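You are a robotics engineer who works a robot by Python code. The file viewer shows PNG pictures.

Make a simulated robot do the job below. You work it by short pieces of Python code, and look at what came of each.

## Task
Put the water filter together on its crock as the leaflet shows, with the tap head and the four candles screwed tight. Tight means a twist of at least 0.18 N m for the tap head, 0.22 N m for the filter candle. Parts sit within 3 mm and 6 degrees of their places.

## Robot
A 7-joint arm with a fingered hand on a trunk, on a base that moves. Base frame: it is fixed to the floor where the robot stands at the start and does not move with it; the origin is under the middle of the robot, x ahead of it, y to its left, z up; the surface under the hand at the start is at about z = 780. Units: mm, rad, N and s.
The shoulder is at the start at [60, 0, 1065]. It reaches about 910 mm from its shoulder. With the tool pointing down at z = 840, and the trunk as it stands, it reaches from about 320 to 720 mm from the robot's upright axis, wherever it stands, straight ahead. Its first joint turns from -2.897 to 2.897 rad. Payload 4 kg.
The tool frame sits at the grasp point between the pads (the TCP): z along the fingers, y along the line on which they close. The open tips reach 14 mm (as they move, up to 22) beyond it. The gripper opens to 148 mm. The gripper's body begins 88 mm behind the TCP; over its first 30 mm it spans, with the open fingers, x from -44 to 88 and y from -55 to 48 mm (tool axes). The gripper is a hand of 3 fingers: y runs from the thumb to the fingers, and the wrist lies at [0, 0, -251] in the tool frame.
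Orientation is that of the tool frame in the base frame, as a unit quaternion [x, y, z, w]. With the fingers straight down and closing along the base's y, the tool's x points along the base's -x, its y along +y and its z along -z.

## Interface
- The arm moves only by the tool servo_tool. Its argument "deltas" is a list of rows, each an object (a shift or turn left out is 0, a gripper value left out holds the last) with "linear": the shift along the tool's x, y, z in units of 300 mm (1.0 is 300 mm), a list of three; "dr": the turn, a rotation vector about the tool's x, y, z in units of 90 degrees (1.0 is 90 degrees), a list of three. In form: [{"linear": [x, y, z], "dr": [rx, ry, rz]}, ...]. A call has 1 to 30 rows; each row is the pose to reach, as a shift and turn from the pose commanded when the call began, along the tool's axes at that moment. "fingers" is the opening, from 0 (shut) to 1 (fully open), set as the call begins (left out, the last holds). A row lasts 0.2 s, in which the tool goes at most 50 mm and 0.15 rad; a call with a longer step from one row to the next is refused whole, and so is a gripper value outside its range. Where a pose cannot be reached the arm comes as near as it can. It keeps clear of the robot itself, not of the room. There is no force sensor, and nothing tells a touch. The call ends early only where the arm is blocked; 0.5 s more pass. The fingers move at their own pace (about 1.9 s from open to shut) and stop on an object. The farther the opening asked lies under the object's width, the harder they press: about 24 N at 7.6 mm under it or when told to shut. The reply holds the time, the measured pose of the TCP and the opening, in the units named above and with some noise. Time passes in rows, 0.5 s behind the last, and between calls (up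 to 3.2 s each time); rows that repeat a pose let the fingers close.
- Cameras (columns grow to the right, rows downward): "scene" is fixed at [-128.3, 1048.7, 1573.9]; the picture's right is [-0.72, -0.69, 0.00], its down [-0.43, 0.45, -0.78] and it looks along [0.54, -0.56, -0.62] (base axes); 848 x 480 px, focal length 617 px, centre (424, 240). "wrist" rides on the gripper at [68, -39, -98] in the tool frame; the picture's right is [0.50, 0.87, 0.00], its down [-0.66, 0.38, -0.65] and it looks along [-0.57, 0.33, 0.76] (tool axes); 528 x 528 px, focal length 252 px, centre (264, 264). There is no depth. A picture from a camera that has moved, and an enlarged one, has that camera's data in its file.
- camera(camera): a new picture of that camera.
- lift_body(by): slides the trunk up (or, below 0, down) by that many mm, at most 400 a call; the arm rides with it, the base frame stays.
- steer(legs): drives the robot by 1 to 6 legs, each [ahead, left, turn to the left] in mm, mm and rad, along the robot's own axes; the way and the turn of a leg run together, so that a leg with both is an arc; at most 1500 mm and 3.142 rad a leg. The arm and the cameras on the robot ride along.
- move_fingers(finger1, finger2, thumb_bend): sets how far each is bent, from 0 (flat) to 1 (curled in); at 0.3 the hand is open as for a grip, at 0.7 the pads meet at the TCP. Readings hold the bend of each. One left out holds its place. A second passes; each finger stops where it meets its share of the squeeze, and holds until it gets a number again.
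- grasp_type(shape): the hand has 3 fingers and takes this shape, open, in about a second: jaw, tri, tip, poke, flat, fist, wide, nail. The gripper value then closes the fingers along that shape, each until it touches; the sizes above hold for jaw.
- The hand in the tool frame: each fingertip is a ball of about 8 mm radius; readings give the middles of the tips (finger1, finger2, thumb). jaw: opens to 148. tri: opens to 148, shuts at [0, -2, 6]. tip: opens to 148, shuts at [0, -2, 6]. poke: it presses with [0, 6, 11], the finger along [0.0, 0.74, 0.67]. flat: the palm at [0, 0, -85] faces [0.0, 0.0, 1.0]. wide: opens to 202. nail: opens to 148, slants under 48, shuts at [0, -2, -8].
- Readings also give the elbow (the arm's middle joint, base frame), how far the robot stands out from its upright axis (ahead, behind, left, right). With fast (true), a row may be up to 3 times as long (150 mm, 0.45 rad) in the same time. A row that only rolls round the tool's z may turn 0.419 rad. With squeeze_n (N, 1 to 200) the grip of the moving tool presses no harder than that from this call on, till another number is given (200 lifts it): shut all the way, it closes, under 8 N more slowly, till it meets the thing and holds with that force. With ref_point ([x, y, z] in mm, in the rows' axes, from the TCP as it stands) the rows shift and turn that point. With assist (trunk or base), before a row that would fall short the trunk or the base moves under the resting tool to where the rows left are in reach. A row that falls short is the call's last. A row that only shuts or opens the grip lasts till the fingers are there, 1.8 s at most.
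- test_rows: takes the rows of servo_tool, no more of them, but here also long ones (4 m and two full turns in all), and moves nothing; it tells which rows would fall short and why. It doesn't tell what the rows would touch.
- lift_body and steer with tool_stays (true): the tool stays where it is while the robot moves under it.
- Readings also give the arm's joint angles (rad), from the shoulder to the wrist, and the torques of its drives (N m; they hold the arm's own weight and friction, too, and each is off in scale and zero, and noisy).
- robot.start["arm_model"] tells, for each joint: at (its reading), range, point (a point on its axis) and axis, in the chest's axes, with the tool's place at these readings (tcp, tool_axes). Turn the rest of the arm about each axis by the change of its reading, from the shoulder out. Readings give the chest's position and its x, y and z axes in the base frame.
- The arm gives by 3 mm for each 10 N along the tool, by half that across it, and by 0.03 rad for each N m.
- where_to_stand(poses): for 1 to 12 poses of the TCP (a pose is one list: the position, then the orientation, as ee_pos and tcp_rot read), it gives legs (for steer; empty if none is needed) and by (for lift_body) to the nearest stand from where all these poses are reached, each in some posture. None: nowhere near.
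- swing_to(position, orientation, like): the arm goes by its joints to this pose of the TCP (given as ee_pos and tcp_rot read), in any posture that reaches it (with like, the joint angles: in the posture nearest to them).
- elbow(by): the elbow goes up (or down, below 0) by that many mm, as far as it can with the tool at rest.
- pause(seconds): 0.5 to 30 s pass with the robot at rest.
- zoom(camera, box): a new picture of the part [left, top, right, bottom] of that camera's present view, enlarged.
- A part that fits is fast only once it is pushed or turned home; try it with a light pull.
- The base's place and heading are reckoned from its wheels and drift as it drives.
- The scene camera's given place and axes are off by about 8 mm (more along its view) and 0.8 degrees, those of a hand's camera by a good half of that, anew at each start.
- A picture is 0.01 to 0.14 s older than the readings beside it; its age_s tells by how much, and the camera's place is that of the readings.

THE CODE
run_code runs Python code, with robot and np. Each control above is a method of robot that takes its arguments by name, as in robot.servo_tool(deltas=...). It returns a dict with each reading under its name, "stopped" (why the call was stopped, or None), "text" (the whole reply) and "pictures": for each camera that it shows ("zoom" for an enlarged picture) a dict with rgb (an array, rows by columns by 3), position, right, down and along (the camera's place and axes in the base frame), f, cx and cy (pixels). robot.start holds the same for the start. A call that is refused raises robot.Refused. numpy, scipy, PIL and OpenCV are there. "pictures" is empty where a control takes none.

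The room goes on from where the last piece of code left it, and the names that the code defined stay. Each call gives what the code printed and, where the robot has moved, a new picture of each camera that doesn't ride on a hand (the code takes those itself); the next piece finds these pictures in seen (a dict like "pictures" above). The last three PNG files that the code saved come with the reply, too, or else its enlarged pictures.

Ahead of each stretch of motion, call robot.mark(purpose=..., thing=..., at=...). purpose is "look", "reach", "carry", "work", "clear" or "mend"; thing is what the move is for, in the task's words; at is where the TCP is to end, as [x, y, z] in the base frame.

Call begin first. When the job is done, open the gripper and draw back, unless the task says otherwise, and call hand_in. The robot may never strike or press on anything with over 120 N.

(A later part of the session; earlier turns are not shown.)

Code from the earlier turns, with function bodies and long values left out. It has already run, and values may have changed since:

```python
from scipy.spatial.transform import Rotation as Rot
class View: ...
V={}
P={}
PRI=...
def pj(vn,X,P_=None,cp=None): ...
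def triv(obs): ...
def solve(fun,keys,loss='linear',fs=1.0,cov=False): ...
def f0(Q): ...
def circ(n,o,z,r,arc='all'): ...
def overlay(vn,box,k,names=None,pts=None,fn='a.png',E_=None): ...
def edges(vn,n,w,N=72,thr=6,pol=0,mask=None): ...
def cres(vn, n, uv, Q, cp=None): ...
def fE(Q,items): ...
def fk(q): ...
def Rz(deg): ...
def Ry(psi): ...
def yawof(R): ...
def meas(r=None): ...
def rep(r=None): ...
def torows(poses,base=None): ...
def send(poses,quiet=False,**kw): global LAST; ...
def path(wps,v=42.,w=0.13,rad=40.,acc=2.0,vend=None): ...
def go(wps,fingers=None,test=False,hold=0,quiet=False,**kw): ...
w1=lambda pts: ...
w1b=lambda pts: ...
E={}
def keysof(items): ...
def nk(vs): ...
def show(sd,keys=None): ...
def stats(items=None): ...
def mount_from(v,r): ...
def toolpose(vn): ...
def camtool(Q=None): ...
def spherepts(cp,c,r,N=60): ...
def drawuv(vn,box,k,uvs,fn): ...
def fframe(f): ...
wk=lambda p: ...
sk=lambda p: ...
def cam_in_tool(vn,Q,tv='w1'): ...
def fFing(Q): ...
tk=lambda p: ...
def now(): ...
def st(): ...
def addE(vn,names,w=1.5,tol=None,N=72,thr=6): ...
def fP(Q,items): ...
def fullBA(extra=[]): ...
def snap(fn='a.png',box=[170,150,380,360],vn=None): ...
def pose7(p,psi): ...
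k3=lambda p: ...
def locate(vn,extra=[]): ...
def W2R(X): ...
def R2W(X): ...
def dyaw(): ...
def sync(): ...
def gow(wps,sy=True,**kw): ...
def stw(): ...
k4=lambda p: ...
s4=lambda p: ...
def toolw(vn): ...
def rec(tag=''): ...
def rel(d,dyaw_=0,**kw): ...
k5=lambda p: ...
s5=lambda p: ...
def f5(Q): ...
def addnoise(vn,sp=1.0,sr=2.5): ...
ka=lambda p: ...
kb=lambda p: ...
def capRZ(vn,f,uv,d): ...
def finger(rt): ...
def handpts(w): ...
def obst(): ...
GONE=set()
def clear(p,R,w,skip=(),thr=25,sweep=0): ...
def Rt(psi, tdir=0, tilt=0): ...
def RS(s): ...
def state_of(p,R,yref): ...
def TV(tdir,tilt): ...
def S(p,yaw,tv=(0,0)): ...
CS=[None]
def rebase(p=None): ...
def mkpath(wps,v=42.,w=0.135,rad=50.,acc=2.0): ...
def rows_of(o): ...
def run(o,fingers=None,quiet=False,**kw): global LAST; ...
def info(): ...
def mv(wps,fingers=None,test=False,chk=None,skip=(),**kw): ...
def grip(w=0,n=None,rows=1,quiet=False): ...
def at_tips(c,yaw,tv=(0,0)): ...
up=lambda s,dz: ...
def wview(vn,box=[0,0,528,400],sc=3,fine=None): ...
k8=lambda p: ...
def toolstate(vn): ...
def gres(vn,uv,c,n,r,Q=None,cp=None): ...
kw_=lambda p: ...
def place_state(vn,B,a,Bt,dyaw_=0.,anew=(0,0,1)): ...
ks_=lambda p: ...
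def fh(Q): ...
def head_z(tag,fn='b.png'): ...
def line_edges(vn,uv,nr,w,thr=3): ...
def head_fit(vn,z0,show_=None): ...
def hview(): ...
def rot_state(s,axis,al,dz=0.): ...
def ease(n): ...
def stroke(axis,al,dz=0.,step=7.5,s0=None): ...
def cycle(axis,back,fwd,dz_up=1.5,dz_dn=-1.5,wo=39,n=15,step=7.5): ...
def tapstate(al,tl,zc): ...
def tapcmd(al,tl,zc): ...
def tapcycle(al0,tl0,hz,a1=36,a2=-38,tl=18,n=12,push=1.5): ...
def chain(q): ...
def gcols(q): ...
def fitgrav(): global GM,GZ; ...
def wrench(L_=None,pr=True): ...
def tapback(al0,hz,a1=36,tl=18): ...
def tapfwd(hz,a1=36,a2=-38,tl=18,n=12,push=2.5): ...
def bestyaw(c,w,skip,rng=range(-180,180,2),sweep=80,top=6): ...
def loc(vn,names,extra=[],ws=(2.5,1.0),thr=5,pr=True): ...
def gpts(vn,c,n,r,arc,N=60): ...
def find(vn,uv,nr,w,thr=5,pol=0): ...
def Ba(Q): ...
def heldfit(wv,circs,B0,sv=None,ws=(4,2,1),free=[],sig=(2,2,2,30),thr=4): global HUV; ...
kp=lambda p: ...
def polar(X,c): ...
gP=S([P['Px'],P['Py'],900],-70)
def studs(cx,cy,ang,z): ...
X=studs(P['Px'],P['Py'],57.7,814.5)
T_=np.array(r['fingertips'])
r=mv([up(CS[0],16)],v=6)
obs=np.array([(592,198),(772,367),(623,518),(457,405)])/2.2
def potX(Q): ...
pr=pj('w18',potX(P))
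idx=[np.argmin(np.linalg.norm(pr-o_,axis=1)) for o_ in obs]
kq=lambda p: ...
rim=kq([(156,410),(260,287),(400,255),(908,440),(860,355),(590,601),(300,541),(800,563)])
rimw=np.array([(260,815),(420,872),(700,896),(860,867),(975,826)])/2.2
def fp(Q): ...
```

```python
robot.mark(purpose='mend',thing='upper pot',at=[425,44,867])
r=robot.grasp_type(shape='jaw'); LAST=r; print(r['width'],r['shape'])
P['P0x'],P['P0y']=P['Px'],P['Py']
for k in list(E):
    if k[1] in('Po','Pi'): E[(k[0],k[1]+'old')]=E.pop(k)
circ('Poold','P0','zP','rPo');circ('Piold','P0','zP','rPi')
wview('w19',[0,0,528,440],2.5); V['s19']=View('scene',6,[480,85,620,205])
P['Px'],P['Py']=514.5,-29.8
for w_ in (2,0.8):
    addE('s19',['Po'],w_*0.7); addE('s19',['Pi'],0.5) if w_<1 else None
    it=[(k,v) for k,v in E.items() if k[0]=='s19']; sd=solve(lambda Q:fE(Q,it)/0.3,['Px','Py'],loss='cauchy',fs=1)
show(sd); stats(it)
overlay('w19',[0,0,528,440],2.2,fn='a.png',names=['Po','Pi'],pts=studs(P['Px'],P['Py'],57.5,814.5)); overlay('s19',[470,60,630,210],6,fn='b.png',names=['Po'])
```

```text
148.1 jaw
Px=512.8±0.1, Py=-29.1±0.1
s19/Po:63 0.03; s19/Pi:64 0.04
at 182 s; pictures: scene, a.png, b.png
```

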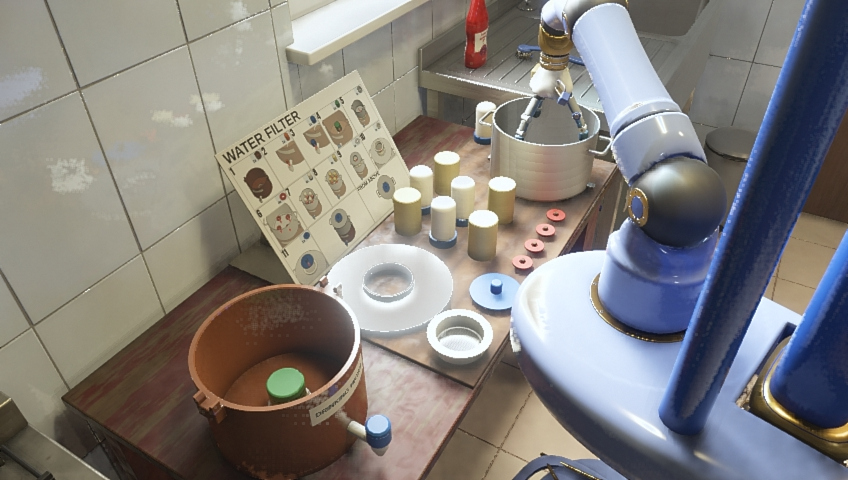

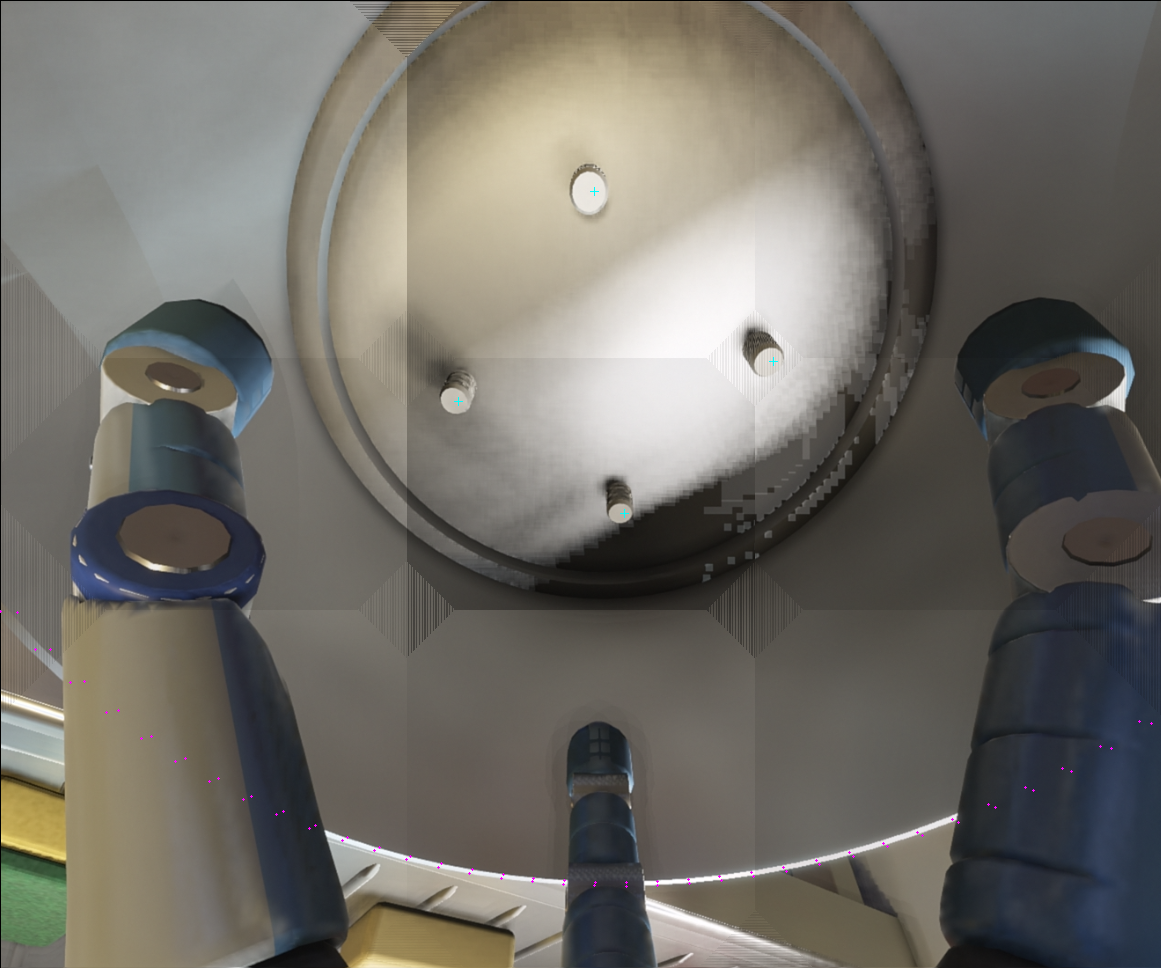

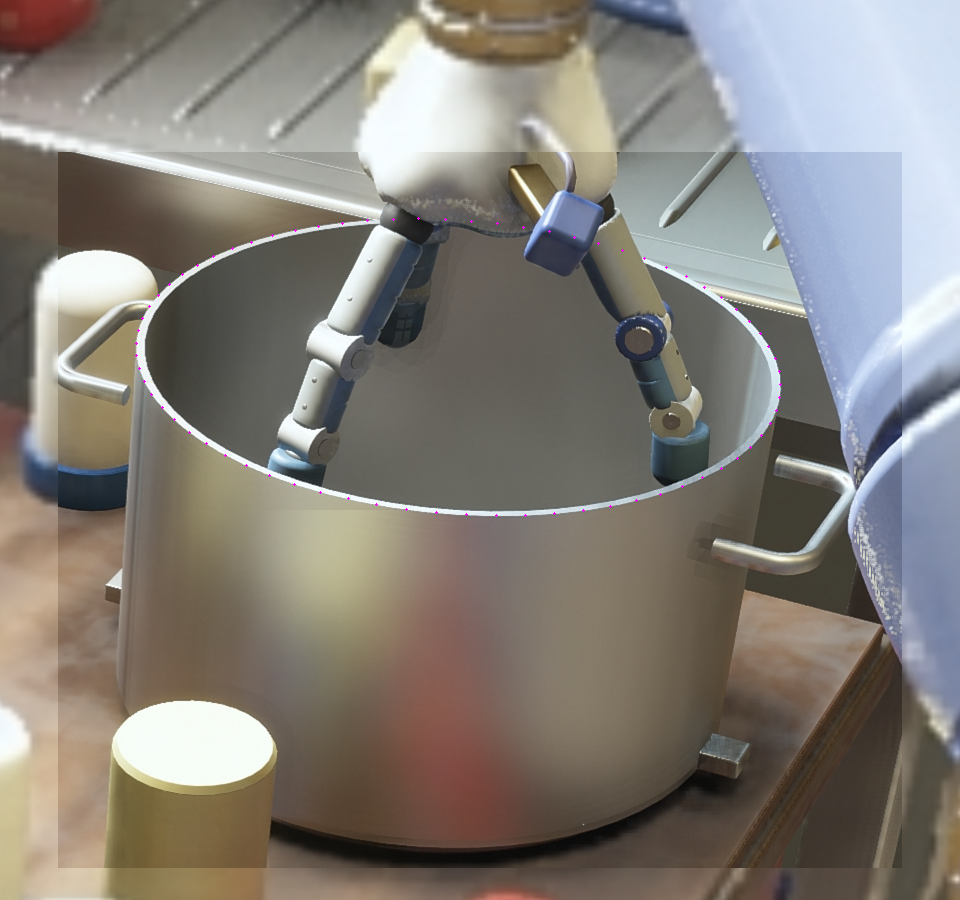

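```python
beta=140.; ub=np.array([np.cos(np.radians(beta)),np.sin(np.radians(beta))])
gP=at_tips([P['Px']+112.5*ub[0],P['Py']+112.5*ub[1],861.5],beta-270,TV(beta,4)); print(gP)
for w_ in (44,30,12): print(w_,clear(gP[:3],RS(gP),w_,sweep=100))
tg=gP-[-0.3,0.8,1.5,0,0,0]
hov=up(tg,122)
wps=[(CS[0]+[0,0,70,-15,0,0],25),hov,(up(tg,70),22)]
o=mv(wps,test=True,chk=44,rad=[30,22])
r=run(o,fingers=44)
wview('w20',[0,0,528,440],2.5); e=loc('w20',['Po','Pi'],ws=(1.5,0.8)); overlay('w20',[0,0,528,440],2.2,fn='a.png',names=['Po','Pi','W1'])
```

```text
[ 426.3   43.5  867.3 -130.    -2.6   -3.1]
44 [(-0.2, 'P', 'f10')]
30 [(-0.4, 'P', 'f10')]
12 [(-0.7, 'P', 'f10')]
rows 13 clear {'P': (4.8, 'f22', [427.0, 43.0, 941.0])}
every row is in reach
fingertips at the last pose, as now bent (base frame): [[506.0, 80.0, 935.0], [415.0, -30.0, 935.0], [366.0, 102.0, 926.0]]
t 184.7 cmd [ 426.6   42.7  935.8 -130.    -2.6   -3.1] cam-cmd [ 0.2 -1.3  2.1 -0.  -0.2  0.1] ee-cmd [ 2.  -4.   2.1] w 44.5
    q [0.38, 0.72, -0.53, 1.7, 0.5, 0.78, -0.44] tq [0.68, -17.09, -2.15, -4.67, 0.06, 0.0, -0.03]
w20_x=0.6±0.4, w20_y=1.8±0.2, w20_z=0.5±0.3, w20_rx=-2.0±1.1, w20_ry=-1.4±1.0, w20_rz=1.5±2.3
w20/Po:30 0.10; w20/Pi:34 0.12
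   tool-cmd [ 1.   0.3  2.7  0.1 -0.3 -0. ]
at 185 s; pictures: scene, a.png
```

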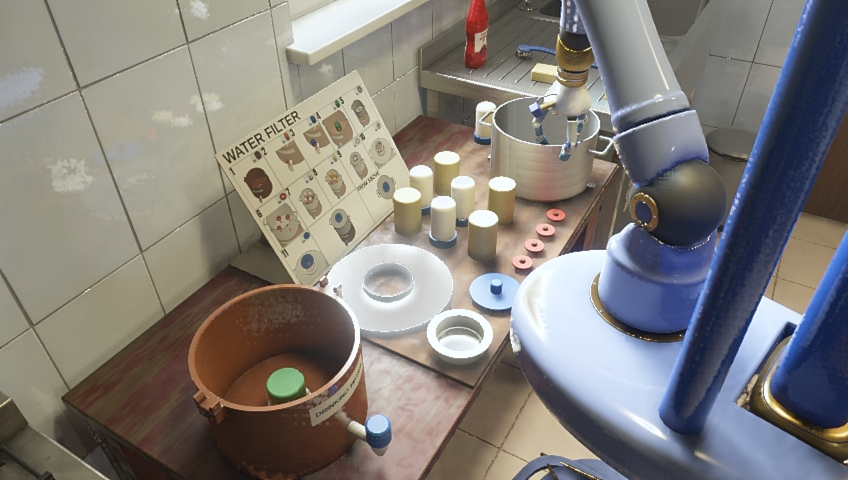

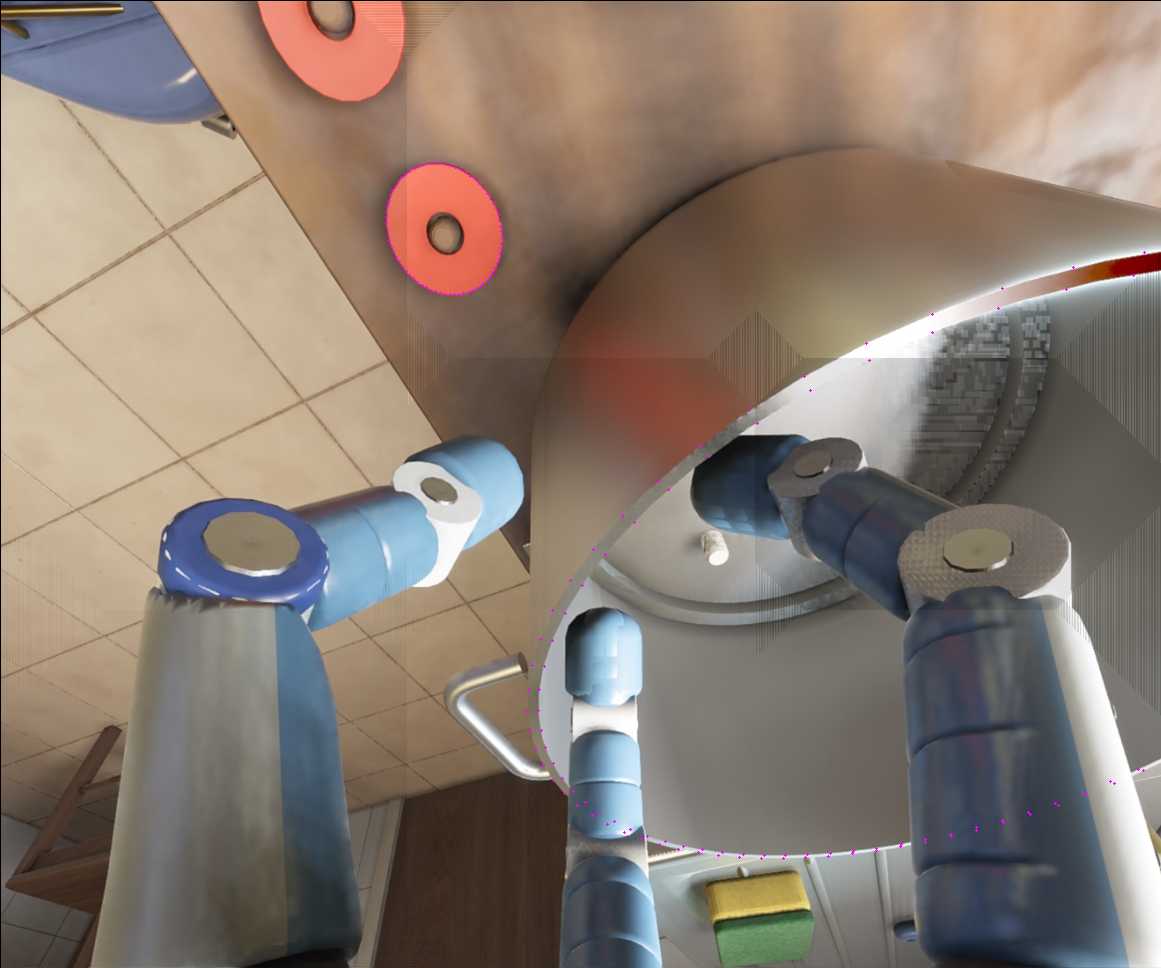

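```python
tg=gP-[0.3,0.3,2.2,0,0,0]
r=mv([tg],v=18); wrench()
r=grip(0,200); wrench()
robot.mark(purpose='carry',thing='upper pot',at=[335,690,1006])
r=mv([up(CS[0],24)],v=7); wrench(); print(r['fingertips'])
V['s21']=View('scene',6,[480,75,620,205]); overlay('s21',[470,50,630,210],7,fn='b.png',names=['Po'])
wview('w21',[0,0,528,528],2.5); overlay('w21',[0,0,528,528],2.0,fn='a.png',names=['Po','Pi','W1'])
```

```text
t 186.2 cmd [ 426.    43.2  865.1 -130.    -2.6   -3.1] cam-cmd [ 1.5  0.8  3.1  0.1 -0.2  0.1] ee-cmd [ 1.  -0.1  2.6] w 44.5
    q [0.44, 0.84, -0.44, 1.71, 0.57, 0.64, -0.49] tq [0.65, -16.71, -1.85, -4.66, 0.02, -0.07, 0.0]
   load by hand: F [ 1.7 -2.1 -2.4] M [0.53, 0.24, 0.02] res [0.25, 1.13, 0.19, -0.35, 0.08, -0.02, -0.0]
t 189.4 cmd [ 426.    43.2  865.1 -130.    -2.6   -3.1] cam-cmd [ 1.2  0.6  3.   0.1 -0.1  0.1] ee-cmd [ 0.7 -0.4  2.5] w 3.0
    q [0.44, 0.84, -0.44, 1.71, 0.57, 0.64, -0.49] tq [0.09, -19.62, -2.55, -5.44, -0.04, -0.07, 0.01]
    tips [ 4.6  2.6  4.6 -6.6  4.1  5.  -0.2 -9.   4.3]
   load by hand: F [ 0.7 -0.1  4.1] M [0.06, 0.2, -0.01] res [-0.31, -1.78, -0.52, -1.12, 0.02, -0.02, 0.01]
t 191.1 cmd [ 426.    43.2  889.1 -130.    -2.6   -3.1] cam-cmd [ 1.4  0.2  3.8  0.  -0.1  0.4] ee-cmd [ 0.5 -1.3  2.3] w 2.9
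    q [0.41, 0.8, -0.47, 1.71, 0.54, 0.69, -0.46] tq [0.94, -22.37, -2.91, -6.8, 0.29, -0.74, -0.07]
   load by hand: F [-0.5 -0.6  7.6] M [-0.12, -0.87, 0.1] res [0.54, -4.9, -0.83, -2.3, 0.36, -0.7, -0.07]
[[5.4, 1.4, 4.8], [-5.3, 3.5, 4.7], [0.2, -10.0, 4.7]]
at 191 s; pictures: scene, b.png, a.png
```

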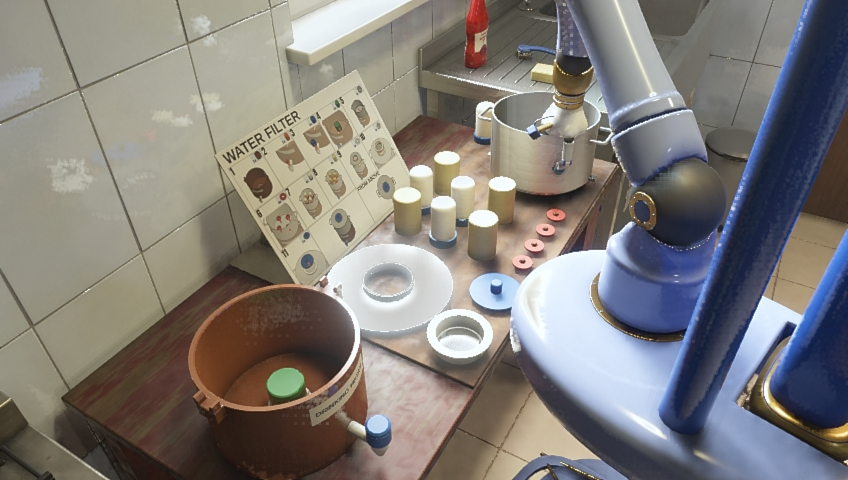

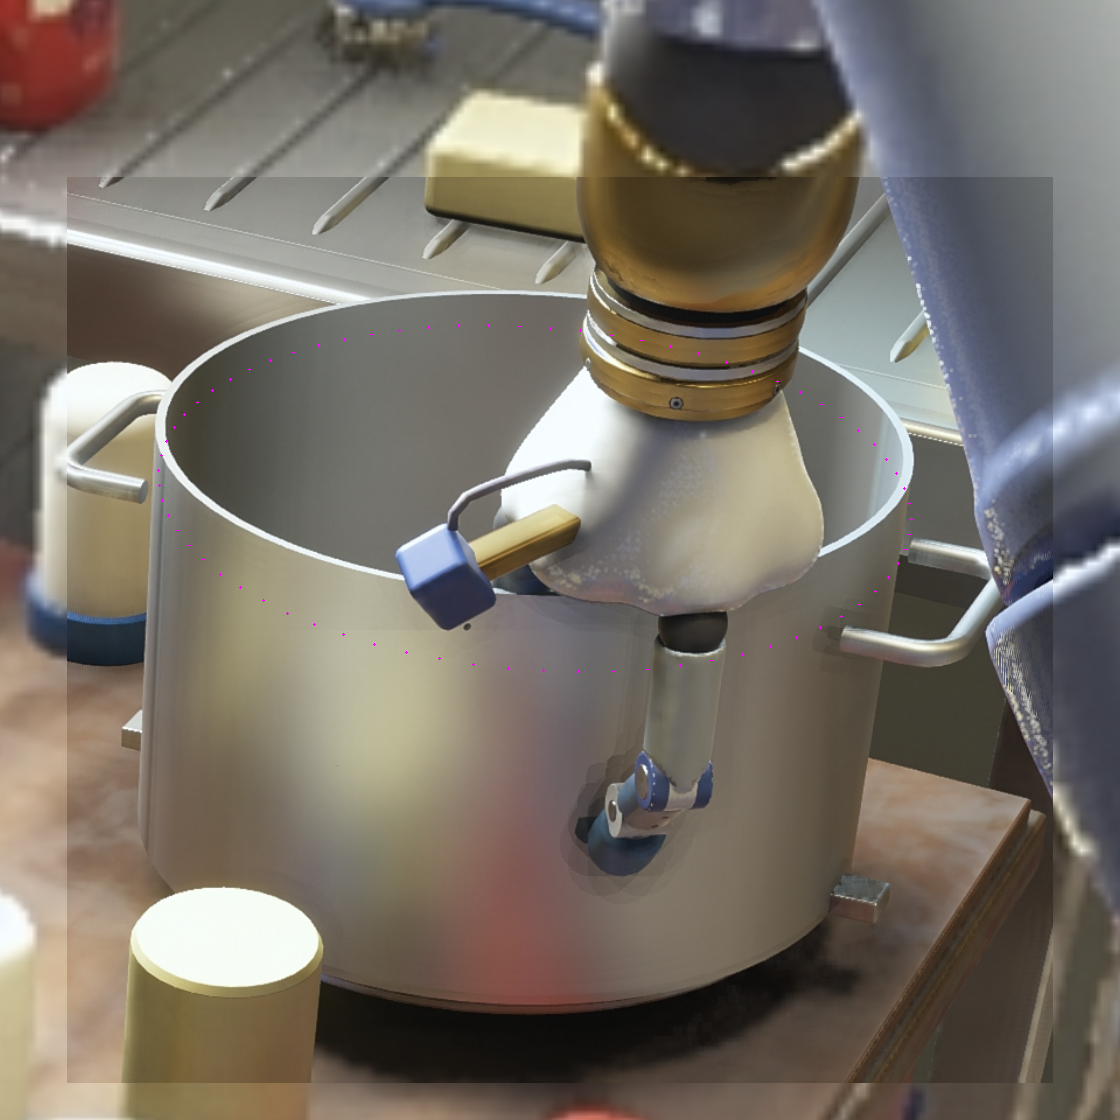

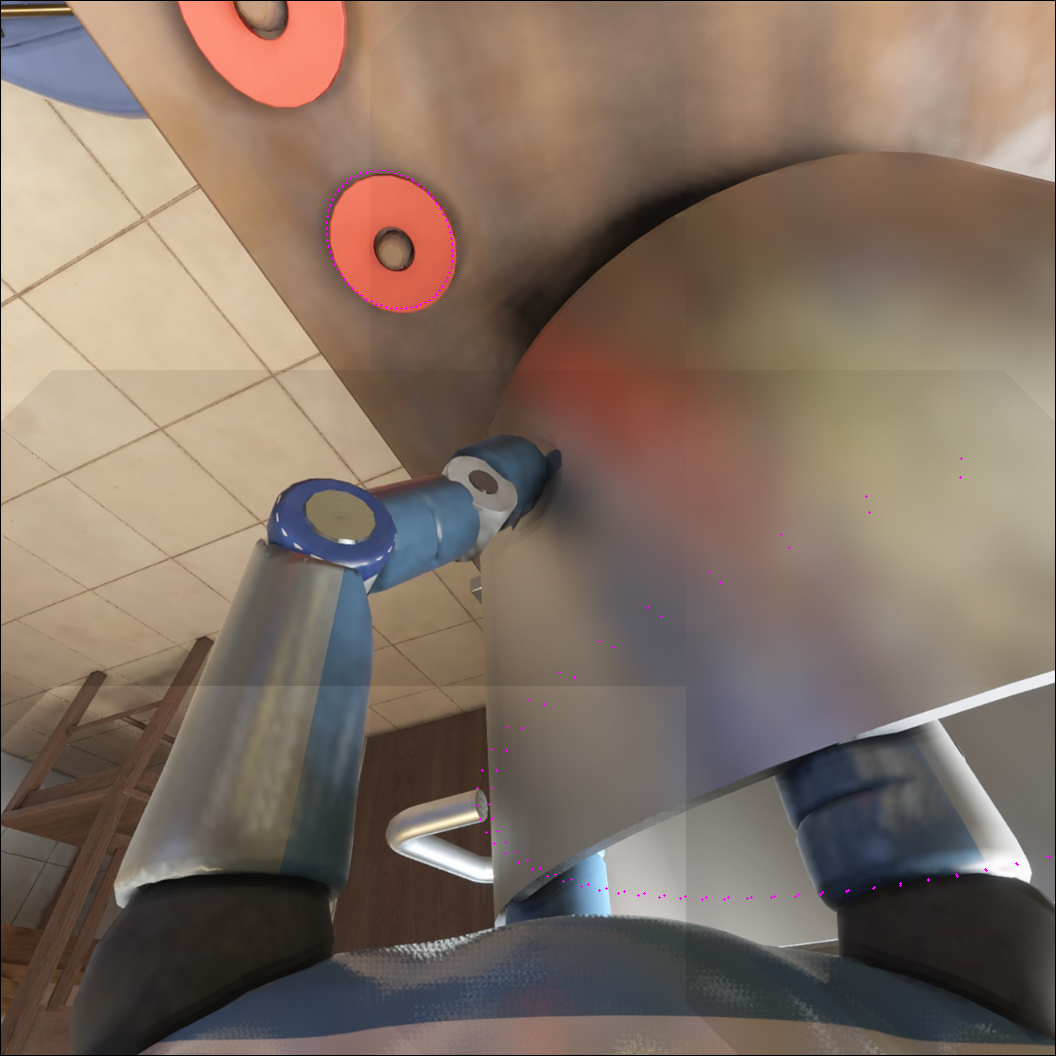

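```python
e=loc('w21',['W1','W2'],ws=(3,1))
kq=lambda p:np.array(p)/7+[470,50]
rim=kq([(155,425),(250,328),(350,302),(480,290),(570,294),(830,362),(914,465),(870,535),(300,556),(390,581),(200,498)])
sho=kq([(150,858),(340,978),(450,1001),(560,1005),(700,985),(800,940)])
wsho=np.array([(510,385),(560,305),(650,228),(760,174),(880,151)])/2; wrim=np.array([(560,862),(700,795),(860,733),(1040,675)])/2
lug=kq([(880,895),(891,880),(121,730)])
def potR(Q):
    B,a=Ba(Q); return B,Rot.from_rotvec(np.cross([0,0,1],a)).as_matrix()@Rz(Q['pa'])
LUG=np.array([[-131.8,7.5,18.2],[-131.8,-7.5,18.2],[131.8,7.5,18.2]])
P.update(Bx=513.,By=-29.,Bz=812.,ax=0.,ay=0.,pa=12.5,hS=10.)
def fp(Q):
    B,a=Ba(Q); _,Rp=potR(Q)
    return np.r_[gres('s21',rim,B+a*149.6,a,117.6,Q)/0.15,gres('s21',sho,B+a*Q['hS'],a,117.3,Q)/0.4,gres('w21',wsho,B+a*Q['hS'],a,117.3,Q)/0.7,gres('w21',wrim,B+a*149.6,a,117.6,Q)/1.5,(pj('s21',B+LUG@Rp.T,Q)-lug).ravel()/0.2]
show(solve(fp,['Bx','By','Bz','ax','ay','pa','hS'])); print(fp(P))
B,Rp=potR(P); pt,Rw=toolw('w21'); POT_T=(Rw.T@(B-pt),Rw.T@Rp); print(POT_T[0])
```

```text
w21_x=-0.7±0.4, w21_y=1.0±0.4, w21_z=-0.4±0.2, w21_rx=1.4±2.1, w21_ry=0.7±2.2, w21_rz=0.4±1.1
w21/W1:72 0.07; w21/W2:36 0.10
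   tool-cmd [0.7 1.3 3.3 0.1 0.  0.4]
Bx=509.3±0.2, By=-24.1±0.2, Bz=811.6±0.2, ax=38.5±1.3, ay=-30.5±1.1, pa=15.1±0.3, hS=10.3±0.5
[ 0.4  1.2 -0.5 -0.2 -0.9 -0.6 -0.6  2.6  2.7  2.4 -1.5 -0.2 -0.3  0.2
 -0.   0.   0.1 -2.8  1.1  1.1  0.2 -0.6 -1.1 -1.3 -0.9 -1.2 -0.3  3.1
  0.9 -1.1 -1.7  0.6]
[  0.8 102.   87.4]
at 191 s; pictures: none, as the robot has not moved
```

```python
def pot_state(Bt,pa,yref,a=None):
    Rp=Rz(pa); Rh=Rp@POT_T[1].T; return state_of(np.array(Bt,float)-Rh@POT_T[0],Rh,yref)
print('leaflet',triv([('s0',(215.5,156)),('w0',(428,423))]),triv([('s0',(357,70)),('w0',(242,404))]))
err=np.array([0.3,0.3,2.0,0.1,0,0.3])
s1=pot_state([509,-24,870],15.1,-130)-err; s2=pot_state([505,-10,965],16,-130)-err; s3=pot_state([490,380,1000],58,-87)-err; s4=pot_state([418,755,1000],100,-45)-err; s5=pot_state([P['Rx'],P['Ry'],972],102.2,-43)-err
print(s1,s5)
o=mv([(s1,18),(s2,25),s3,s4,(s5,15)],test=True,chk=12,v=32,rad=[20,40,150,20],skip=['P'],acc=3)
```

```text
leaflet (array([ 755.8,  631.9, 1041.2]), array([2.1, 2.1])) (array([ 840.2,  228.4, 1049.3]), array([1.2, 1.2]))
[ 423.1   46.7  943.4 -130.    -4.3   -5.1] [ 340.3  691.8 1045.4  -42.9    4.6   -4.9]
rows 31 clear {}
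every row is in reach
fingertips at the last pose, as now bent (base frame): [[336.0, 705.0, 1041.0], [344.0, 699.0, 1041.0], [331.0, 693.0, 1039.0]]
at 191 s; pictures: scene
```

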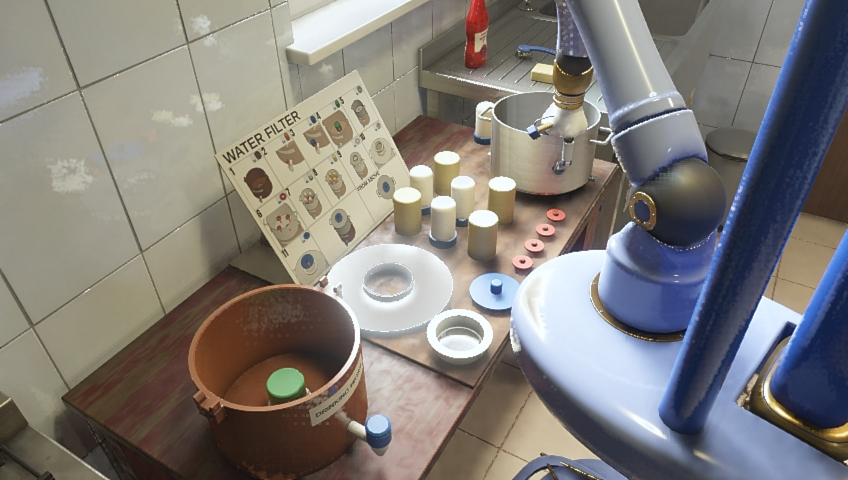

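```python
o=mkpath([(s1,19),(s2,27),s3,s4,(s5,15)],v=34,rad=[20,40,150,20],acc=3); print(len(o))
r=run(o); wrench(); GONE.add('P')
V['s22']=View('scene',6,[130,190,400,440]); overlay('s22',[130,190,400,440],4.5,fn='b.png',names=['Ro'])
wview('w22',[0,0,528,528],2.5); overlay('w22',[0,0,528,528],2.0,fn='a.png',names=['Ro','Ri'])
```

```text
30
t 197.7 cmd [ 340.3  691.8 1045.4  -42.9    4.6   -4.9] cam-cmd [-1.7  2.4  0.6  0.4 -0.9  0.1] ee-cmd [-0.9 -1.5  0.4] w 2.9
    q [-0.73, 0.22, 0.12, 2.02, -0.06, 0.8, 0.05] tq [0.09, -15.14, 0.75, -7.94, -0.14, -0.94, -0.01]
   load by hand: F [-1.4 -0.9  7.6] M [0.7, -0.74, 0.02] res [-0.31, -4.5, 0.16, -2.42, -0.03, -0.85, -0.01]
at 198 s; pictures: scene, b.png, a.png
```

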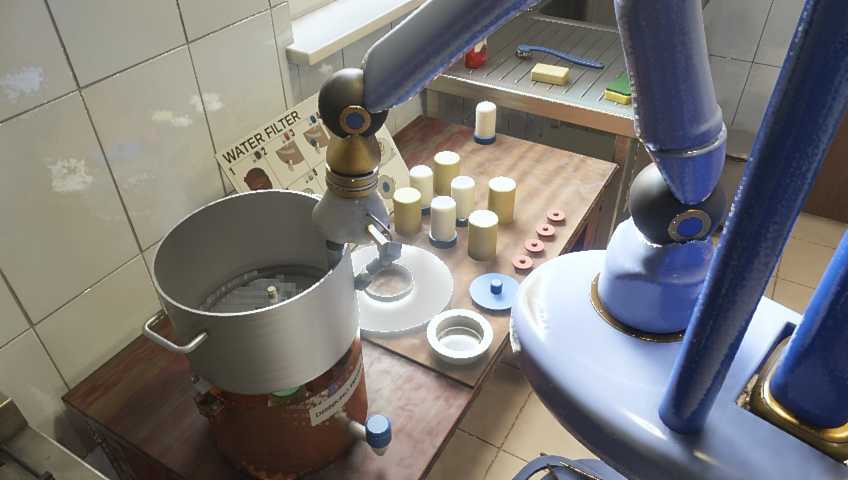

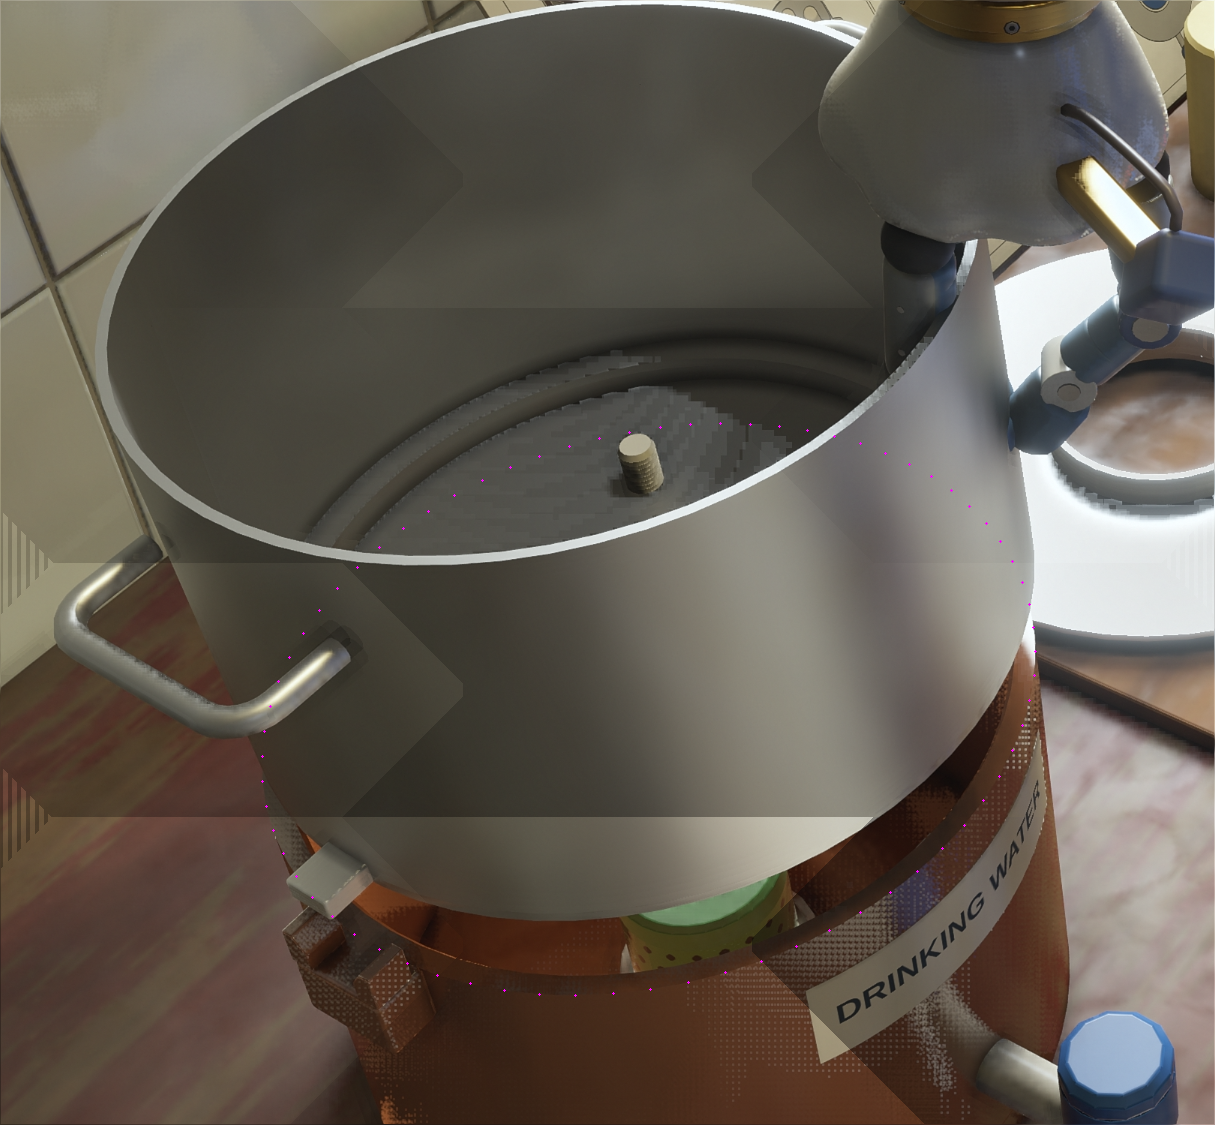

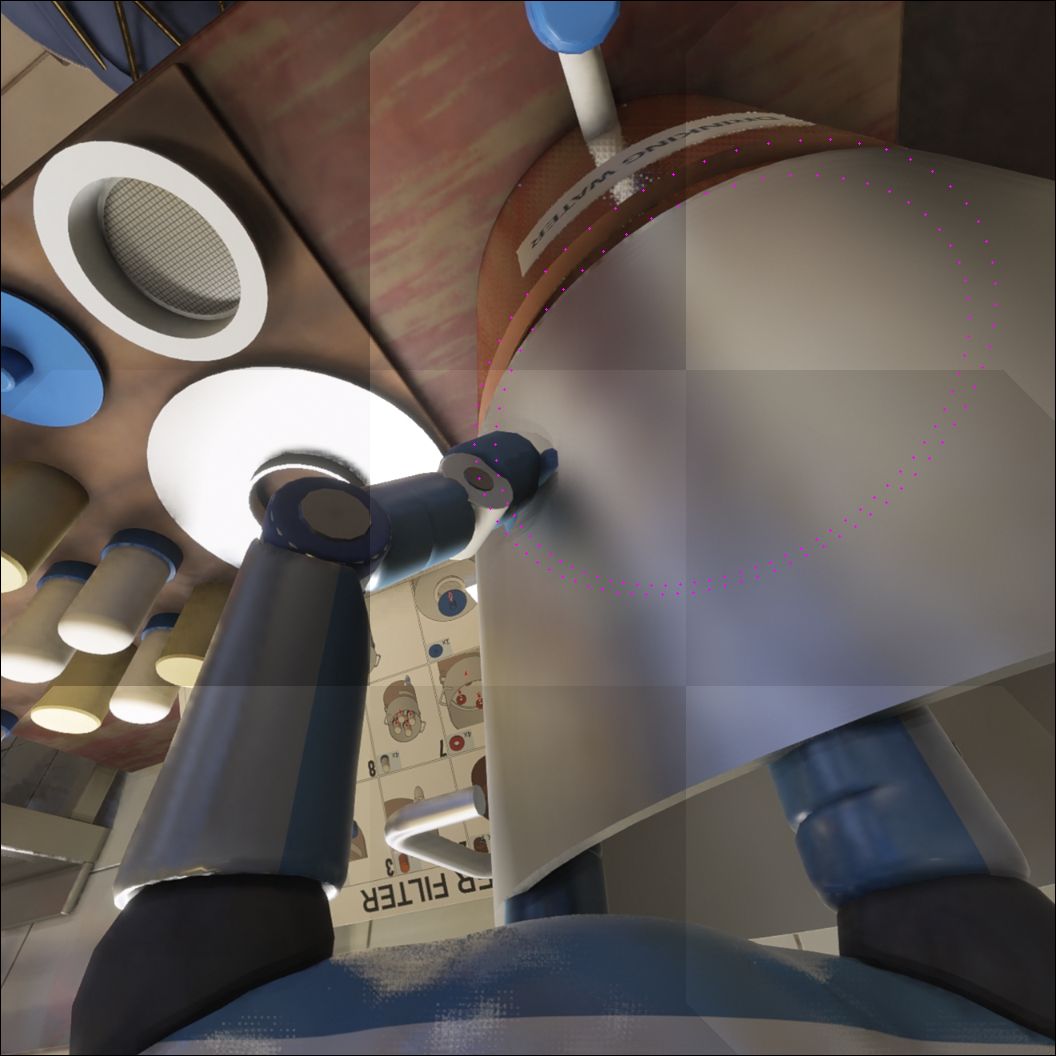

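```python
e=loc('w22',['To','K','L','Ro'],ws=(3,1))
kq=lambda p:np.array(p)/4.5+[130,190]
P.update(Bx=416.,By=774.,Bz=971.,ax=0.,ay=0.,pa=102.2)
rim=kq([(96,350),(200,160),(400,45),(660,0.5),(790,20),(430,565),(250,528),(700,513),(880,398)])
sho=kq([(420,900),(560,920),(700,902),(850,828),(960,730),(1025,620)]); wsho=np.array([(490,400),(560,295),(650,222),(760,168),(880,146)])/2
lug=kq([(287,880),(325,906)]); stud=kq([(636,445)]); LUG2=np.array([[131.8,-7.5,18.2],[131.8,7.5,18.2]]); ST=np.array([[57.7*np.cos(np.radians(-135)),57.7*np.sin(np.radians(-135)),21.2]])
def fp(Q,sv='s22',wv='w22'):
    B,a=Ba(Q); _,Rp=potR(Q)
    return np.r_[gres(sv,rim,B+a*149.6,a,117.6,Q)/(0.15*max(1,len(rim)/15)**.5),gres(sv,sho,B+a*10.3,a,117.3,Q)/0.4,gres(wv,wsho,B+a*10.3,a,117.3,Q)/0.7,(pj(sv,B+LUG2@Rp.T,Q)-lug).ravel()/0.25,(pj(sv,B+ST@Rp.T,Q)-stud).ravel()/0.25]
KP=['Bx','By','Bz','ax','ay','pa']
show(solve(fp,KP,loss='cauchy',fs=3)); B,a=Ba(P); rim=find('s22',*gpts('s22',B+a*149.6,a,117.6,'all',90),0.6); rim=rim[np.abs(gres('s22',rim,B+a*149.6,a,117.6))<0.4]
show(solve(fp,KP,loss='cauchy',fs=3)); print(fp(P)[len(rim):], P['Rx'],P['Ry'])
```

```text
w22_x=1.1±0.2, w22_y=-2.1±0.3, w22_z=-0.3±0.3, w22_rx=0.5±1.0, w22_ry=-1.6±0.8, w22_rz=1.3±0.4
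w22/To:72 0.05; w22/K:38 0.13; w22/L:49 0.18; w22/Ro:15 0.10
   tool-cmd [-0.5  0.4  0.5  0.5 -0.9 -0. ]
Bx=414.4±0.2, By=771.4±0.2, Bz=965.8±0.2, ax=2.5±1.3, ay=32.3±1.7, pa=100.8±0.2
Bx=414.1±0.2, By=771.1±0.2, Bz=966.2±0.2, ax=4.5±0.8, ay=36.6±1.0, pa=100.6±0.1
[-0.3 -0.3  0.7 -3.8 -5.  -1.5  0.9  0.9 -0.4 -0.3  0.4  0.6 -0.9  0.5
 -3.4 -0.7  0. ] 415.8714578590489 773.9378359072775
at 198 s; pictures: none, as the robot has not moved
```

```python
def pot_move(Bt,pa=102.2):
    B,Rp=potR(P); Rc=Rz(pa)@Rp.T; Rcmd=RS(CS[0]); pt,_=toolw(WV); return state_of(np.array(Bt)+Rc@(pt-B)+(CS[0][:3]-pt),Rc@Rcmd,CS[0][3])
WV='w22'
tg=pot_move([P['Rx'],P['Ry'],949]); print(tg-CS[0])
r=mv([tg],v=6,w=0.02); wrench()
V['s23']=View('scene',6,[140,195,390,440]); wview('w23',[0,0,528,300],2.5); e=loc('w23',['To','K','L','Ro'],ws=(3,1),pr=False)
overlay('s23',[130,190,400,440],4.5,fn='b.png',names=['Ro']); overlay('w23',[0,0,528,528],2.0,fn='a.png',names=['Ro','Ri'])
```

```text
[  3.6  -2.  -20.5   1.5   2.2  -0.1]
t 199.2 cmd [ 344.   689.8 1024.9  -41.5    6.8   -4.9] cam-cmd [ 0.2  1.1  1.6  0.  -0.4  0. ] ee-cmd [-0.9 -0.5  0.3] w 2.9
    q [-0.69, 0.24, 0.12, 2.07, -0.02, 0.7, -0.03] tq [0.3, -15.27, 0.47, -7.66, -0.15, -1.05, 0.05]
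   load by hand: F [-1.3 -1.3  7.7] M [0.64, -0.88, -0.09] res [-0.1, -4.52, -0.15, -2.31, -0.08, -0.91, 0.05]
   tool-cmd [ 0.4  0.3  0.6  0.2 -0.4  0. ]
at 199 s; pictures: scene, b.png, a.png
```

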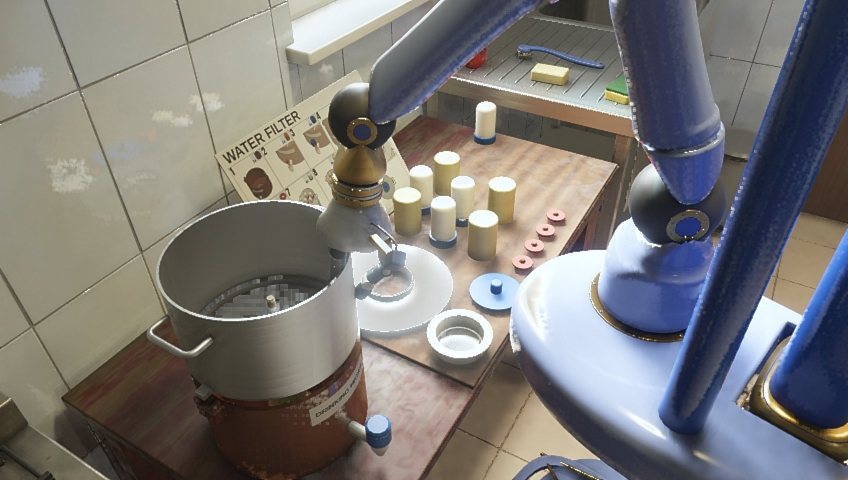

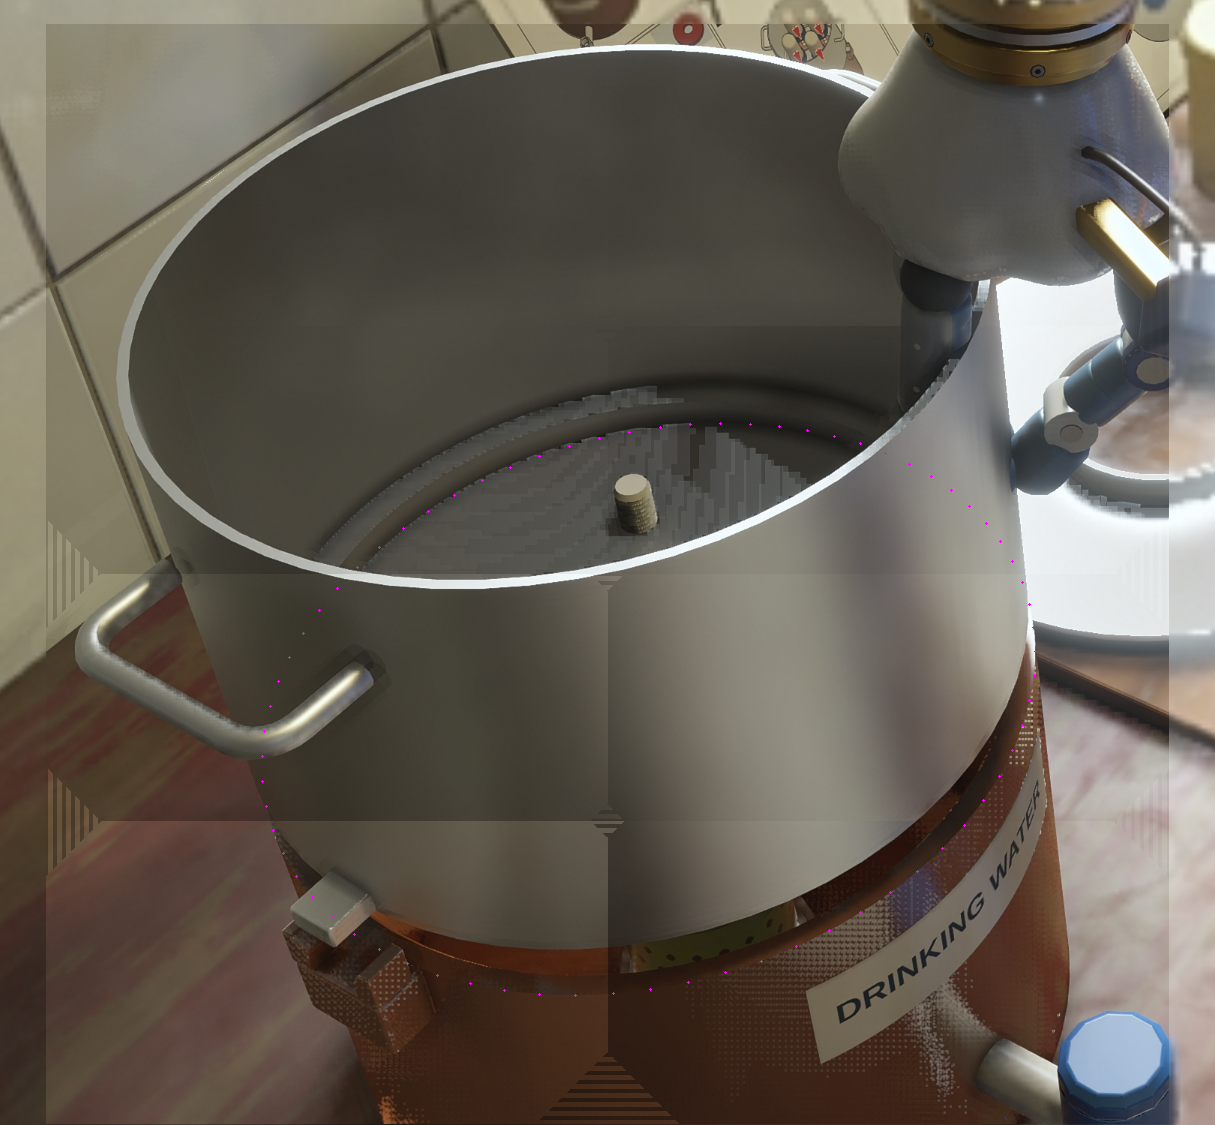

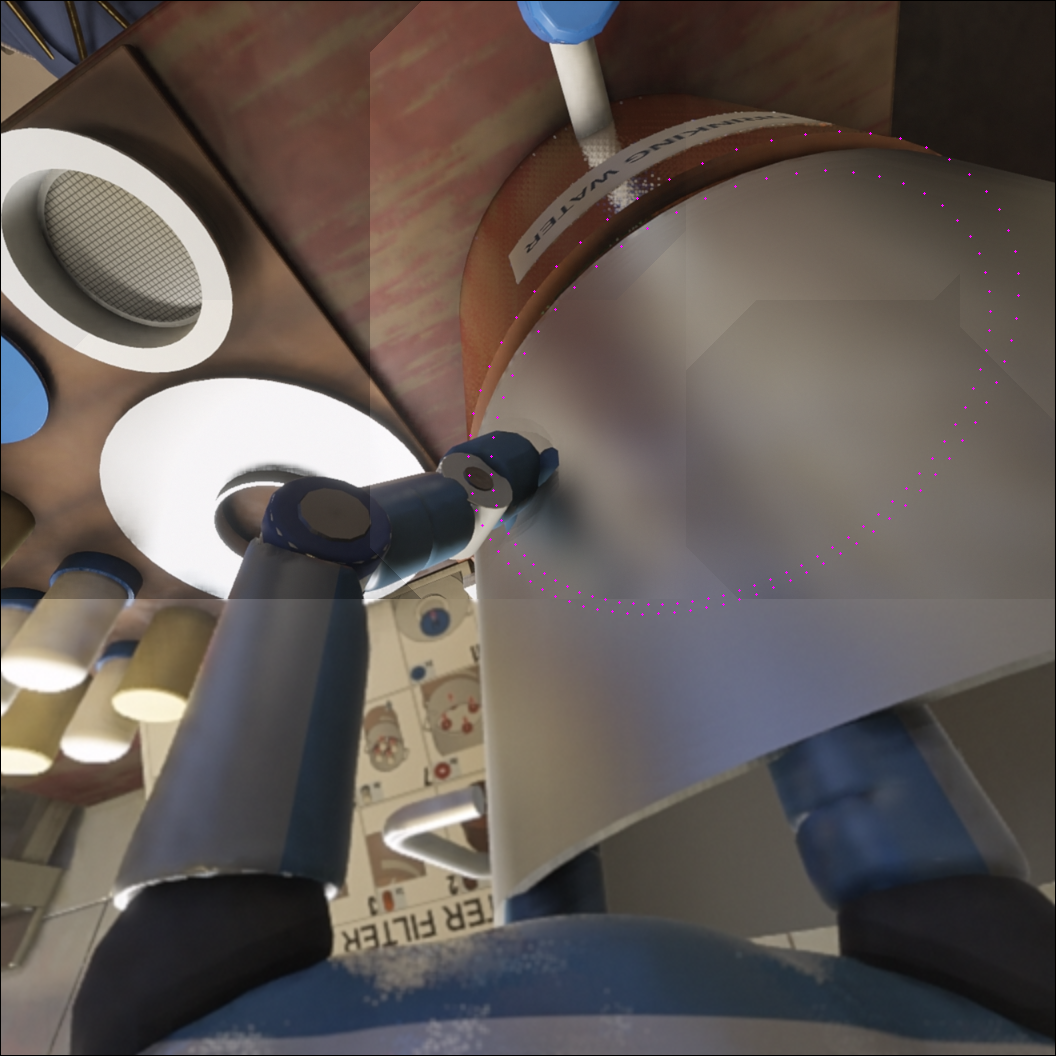

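```python
P.update(Bx=416.,By=774.,Bz=949.,ax=0.,ay=0.,pa=102.2)
rim=kq([(117,375),(220,190),(430,82),(650,44),(800,65),(470,589),(270,553),(720,537),(890,440)])
sho=kq([(420,928),(560,949),(700,931),(850,860),(960,770)]); lug=kq([(291,909),(332,933)]); stud=kq([(631,485)])
f23=lambda Q:fp(Q,'s23','w23')
show(solve(f23,KP,loss='cauchy',fs=3)); B,a=Ba(P); rim=find('s23',*gpts('s23',B+a*149.6,a,117.6,'all',90),0.6); rim=rim[np.abs(gres('s23',rim,B+a*149.6,a,117.6))<0.4]
show(solve(f23,KP,loss='cauchy',fs=3)); print(f23(P)[len(rim):], P['Rx'],P['Ry'])
```

```text
Bx=416.9±0.2, By=774.2±0.2, Bz=949.8±0.2, ax=4.3±1.0, ay=-13.1±1.4, pa=102.3±0.1
Bx=417.0±0.2, By=773.7±0.2, Bz=949.8±0.2, ax=2.3±0.8, ay=-7.2±1.4, pa=102.0±0.1
[-0.  -0.1 -0.  -4.1 -2.5  0.3  0.6 -0.5 -0.2  0.8  1.8 -1.1 -0.2 -2.2
 -0.6  0.1] 415.8714578590489 773.9378359072775
at 199 s; pictures: none, as the robot has not moved
```

```python
d=np.array([-1.0,0.2,0,0,0,0])
r=mv([CS[0]+d+[0,0,-5,0,0,0],CS[0]+d+[0,0,-19,0,0,0]],v=4,rad=3); wrench()
V['s24']=View('scene',6,[140,200,390,440])
P['Px'],P['Py'],P['zP2']=P['Rx'],P['Ry'],1081.7; circ('Qo','R','zP2','rPo'); circ('Qi','R','zP2','rPi')
overlay('s24',[130,190,400,440],4.5,fn='b.png',names=['Qo'])
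```

```text
t 200.9 cmd [ 343.   690.  1005.9  -41.5    6.8   -4.9] cam-cmd [ 0.4  0.3  4.1  0.3 -0.4 -0.2] ee-cmd [ 0.2 -0.   2.1] w 2.9
    q [-0.7, 0.27, 0.12, 2.09, -0.03, 0.64, -0.02] tq [0.03, -12.08, 0.2, -5.26, -0.04, -0.43, 0.07]
   load by hand: F [-0.9 -0.8  0.8] M [0.35, -0.43, -0.09] res [-0.37, -0.98, -0.45, -0.1, 0.04, -0.29, 0.07]
at 201 s; pictures: scene, b.png
```

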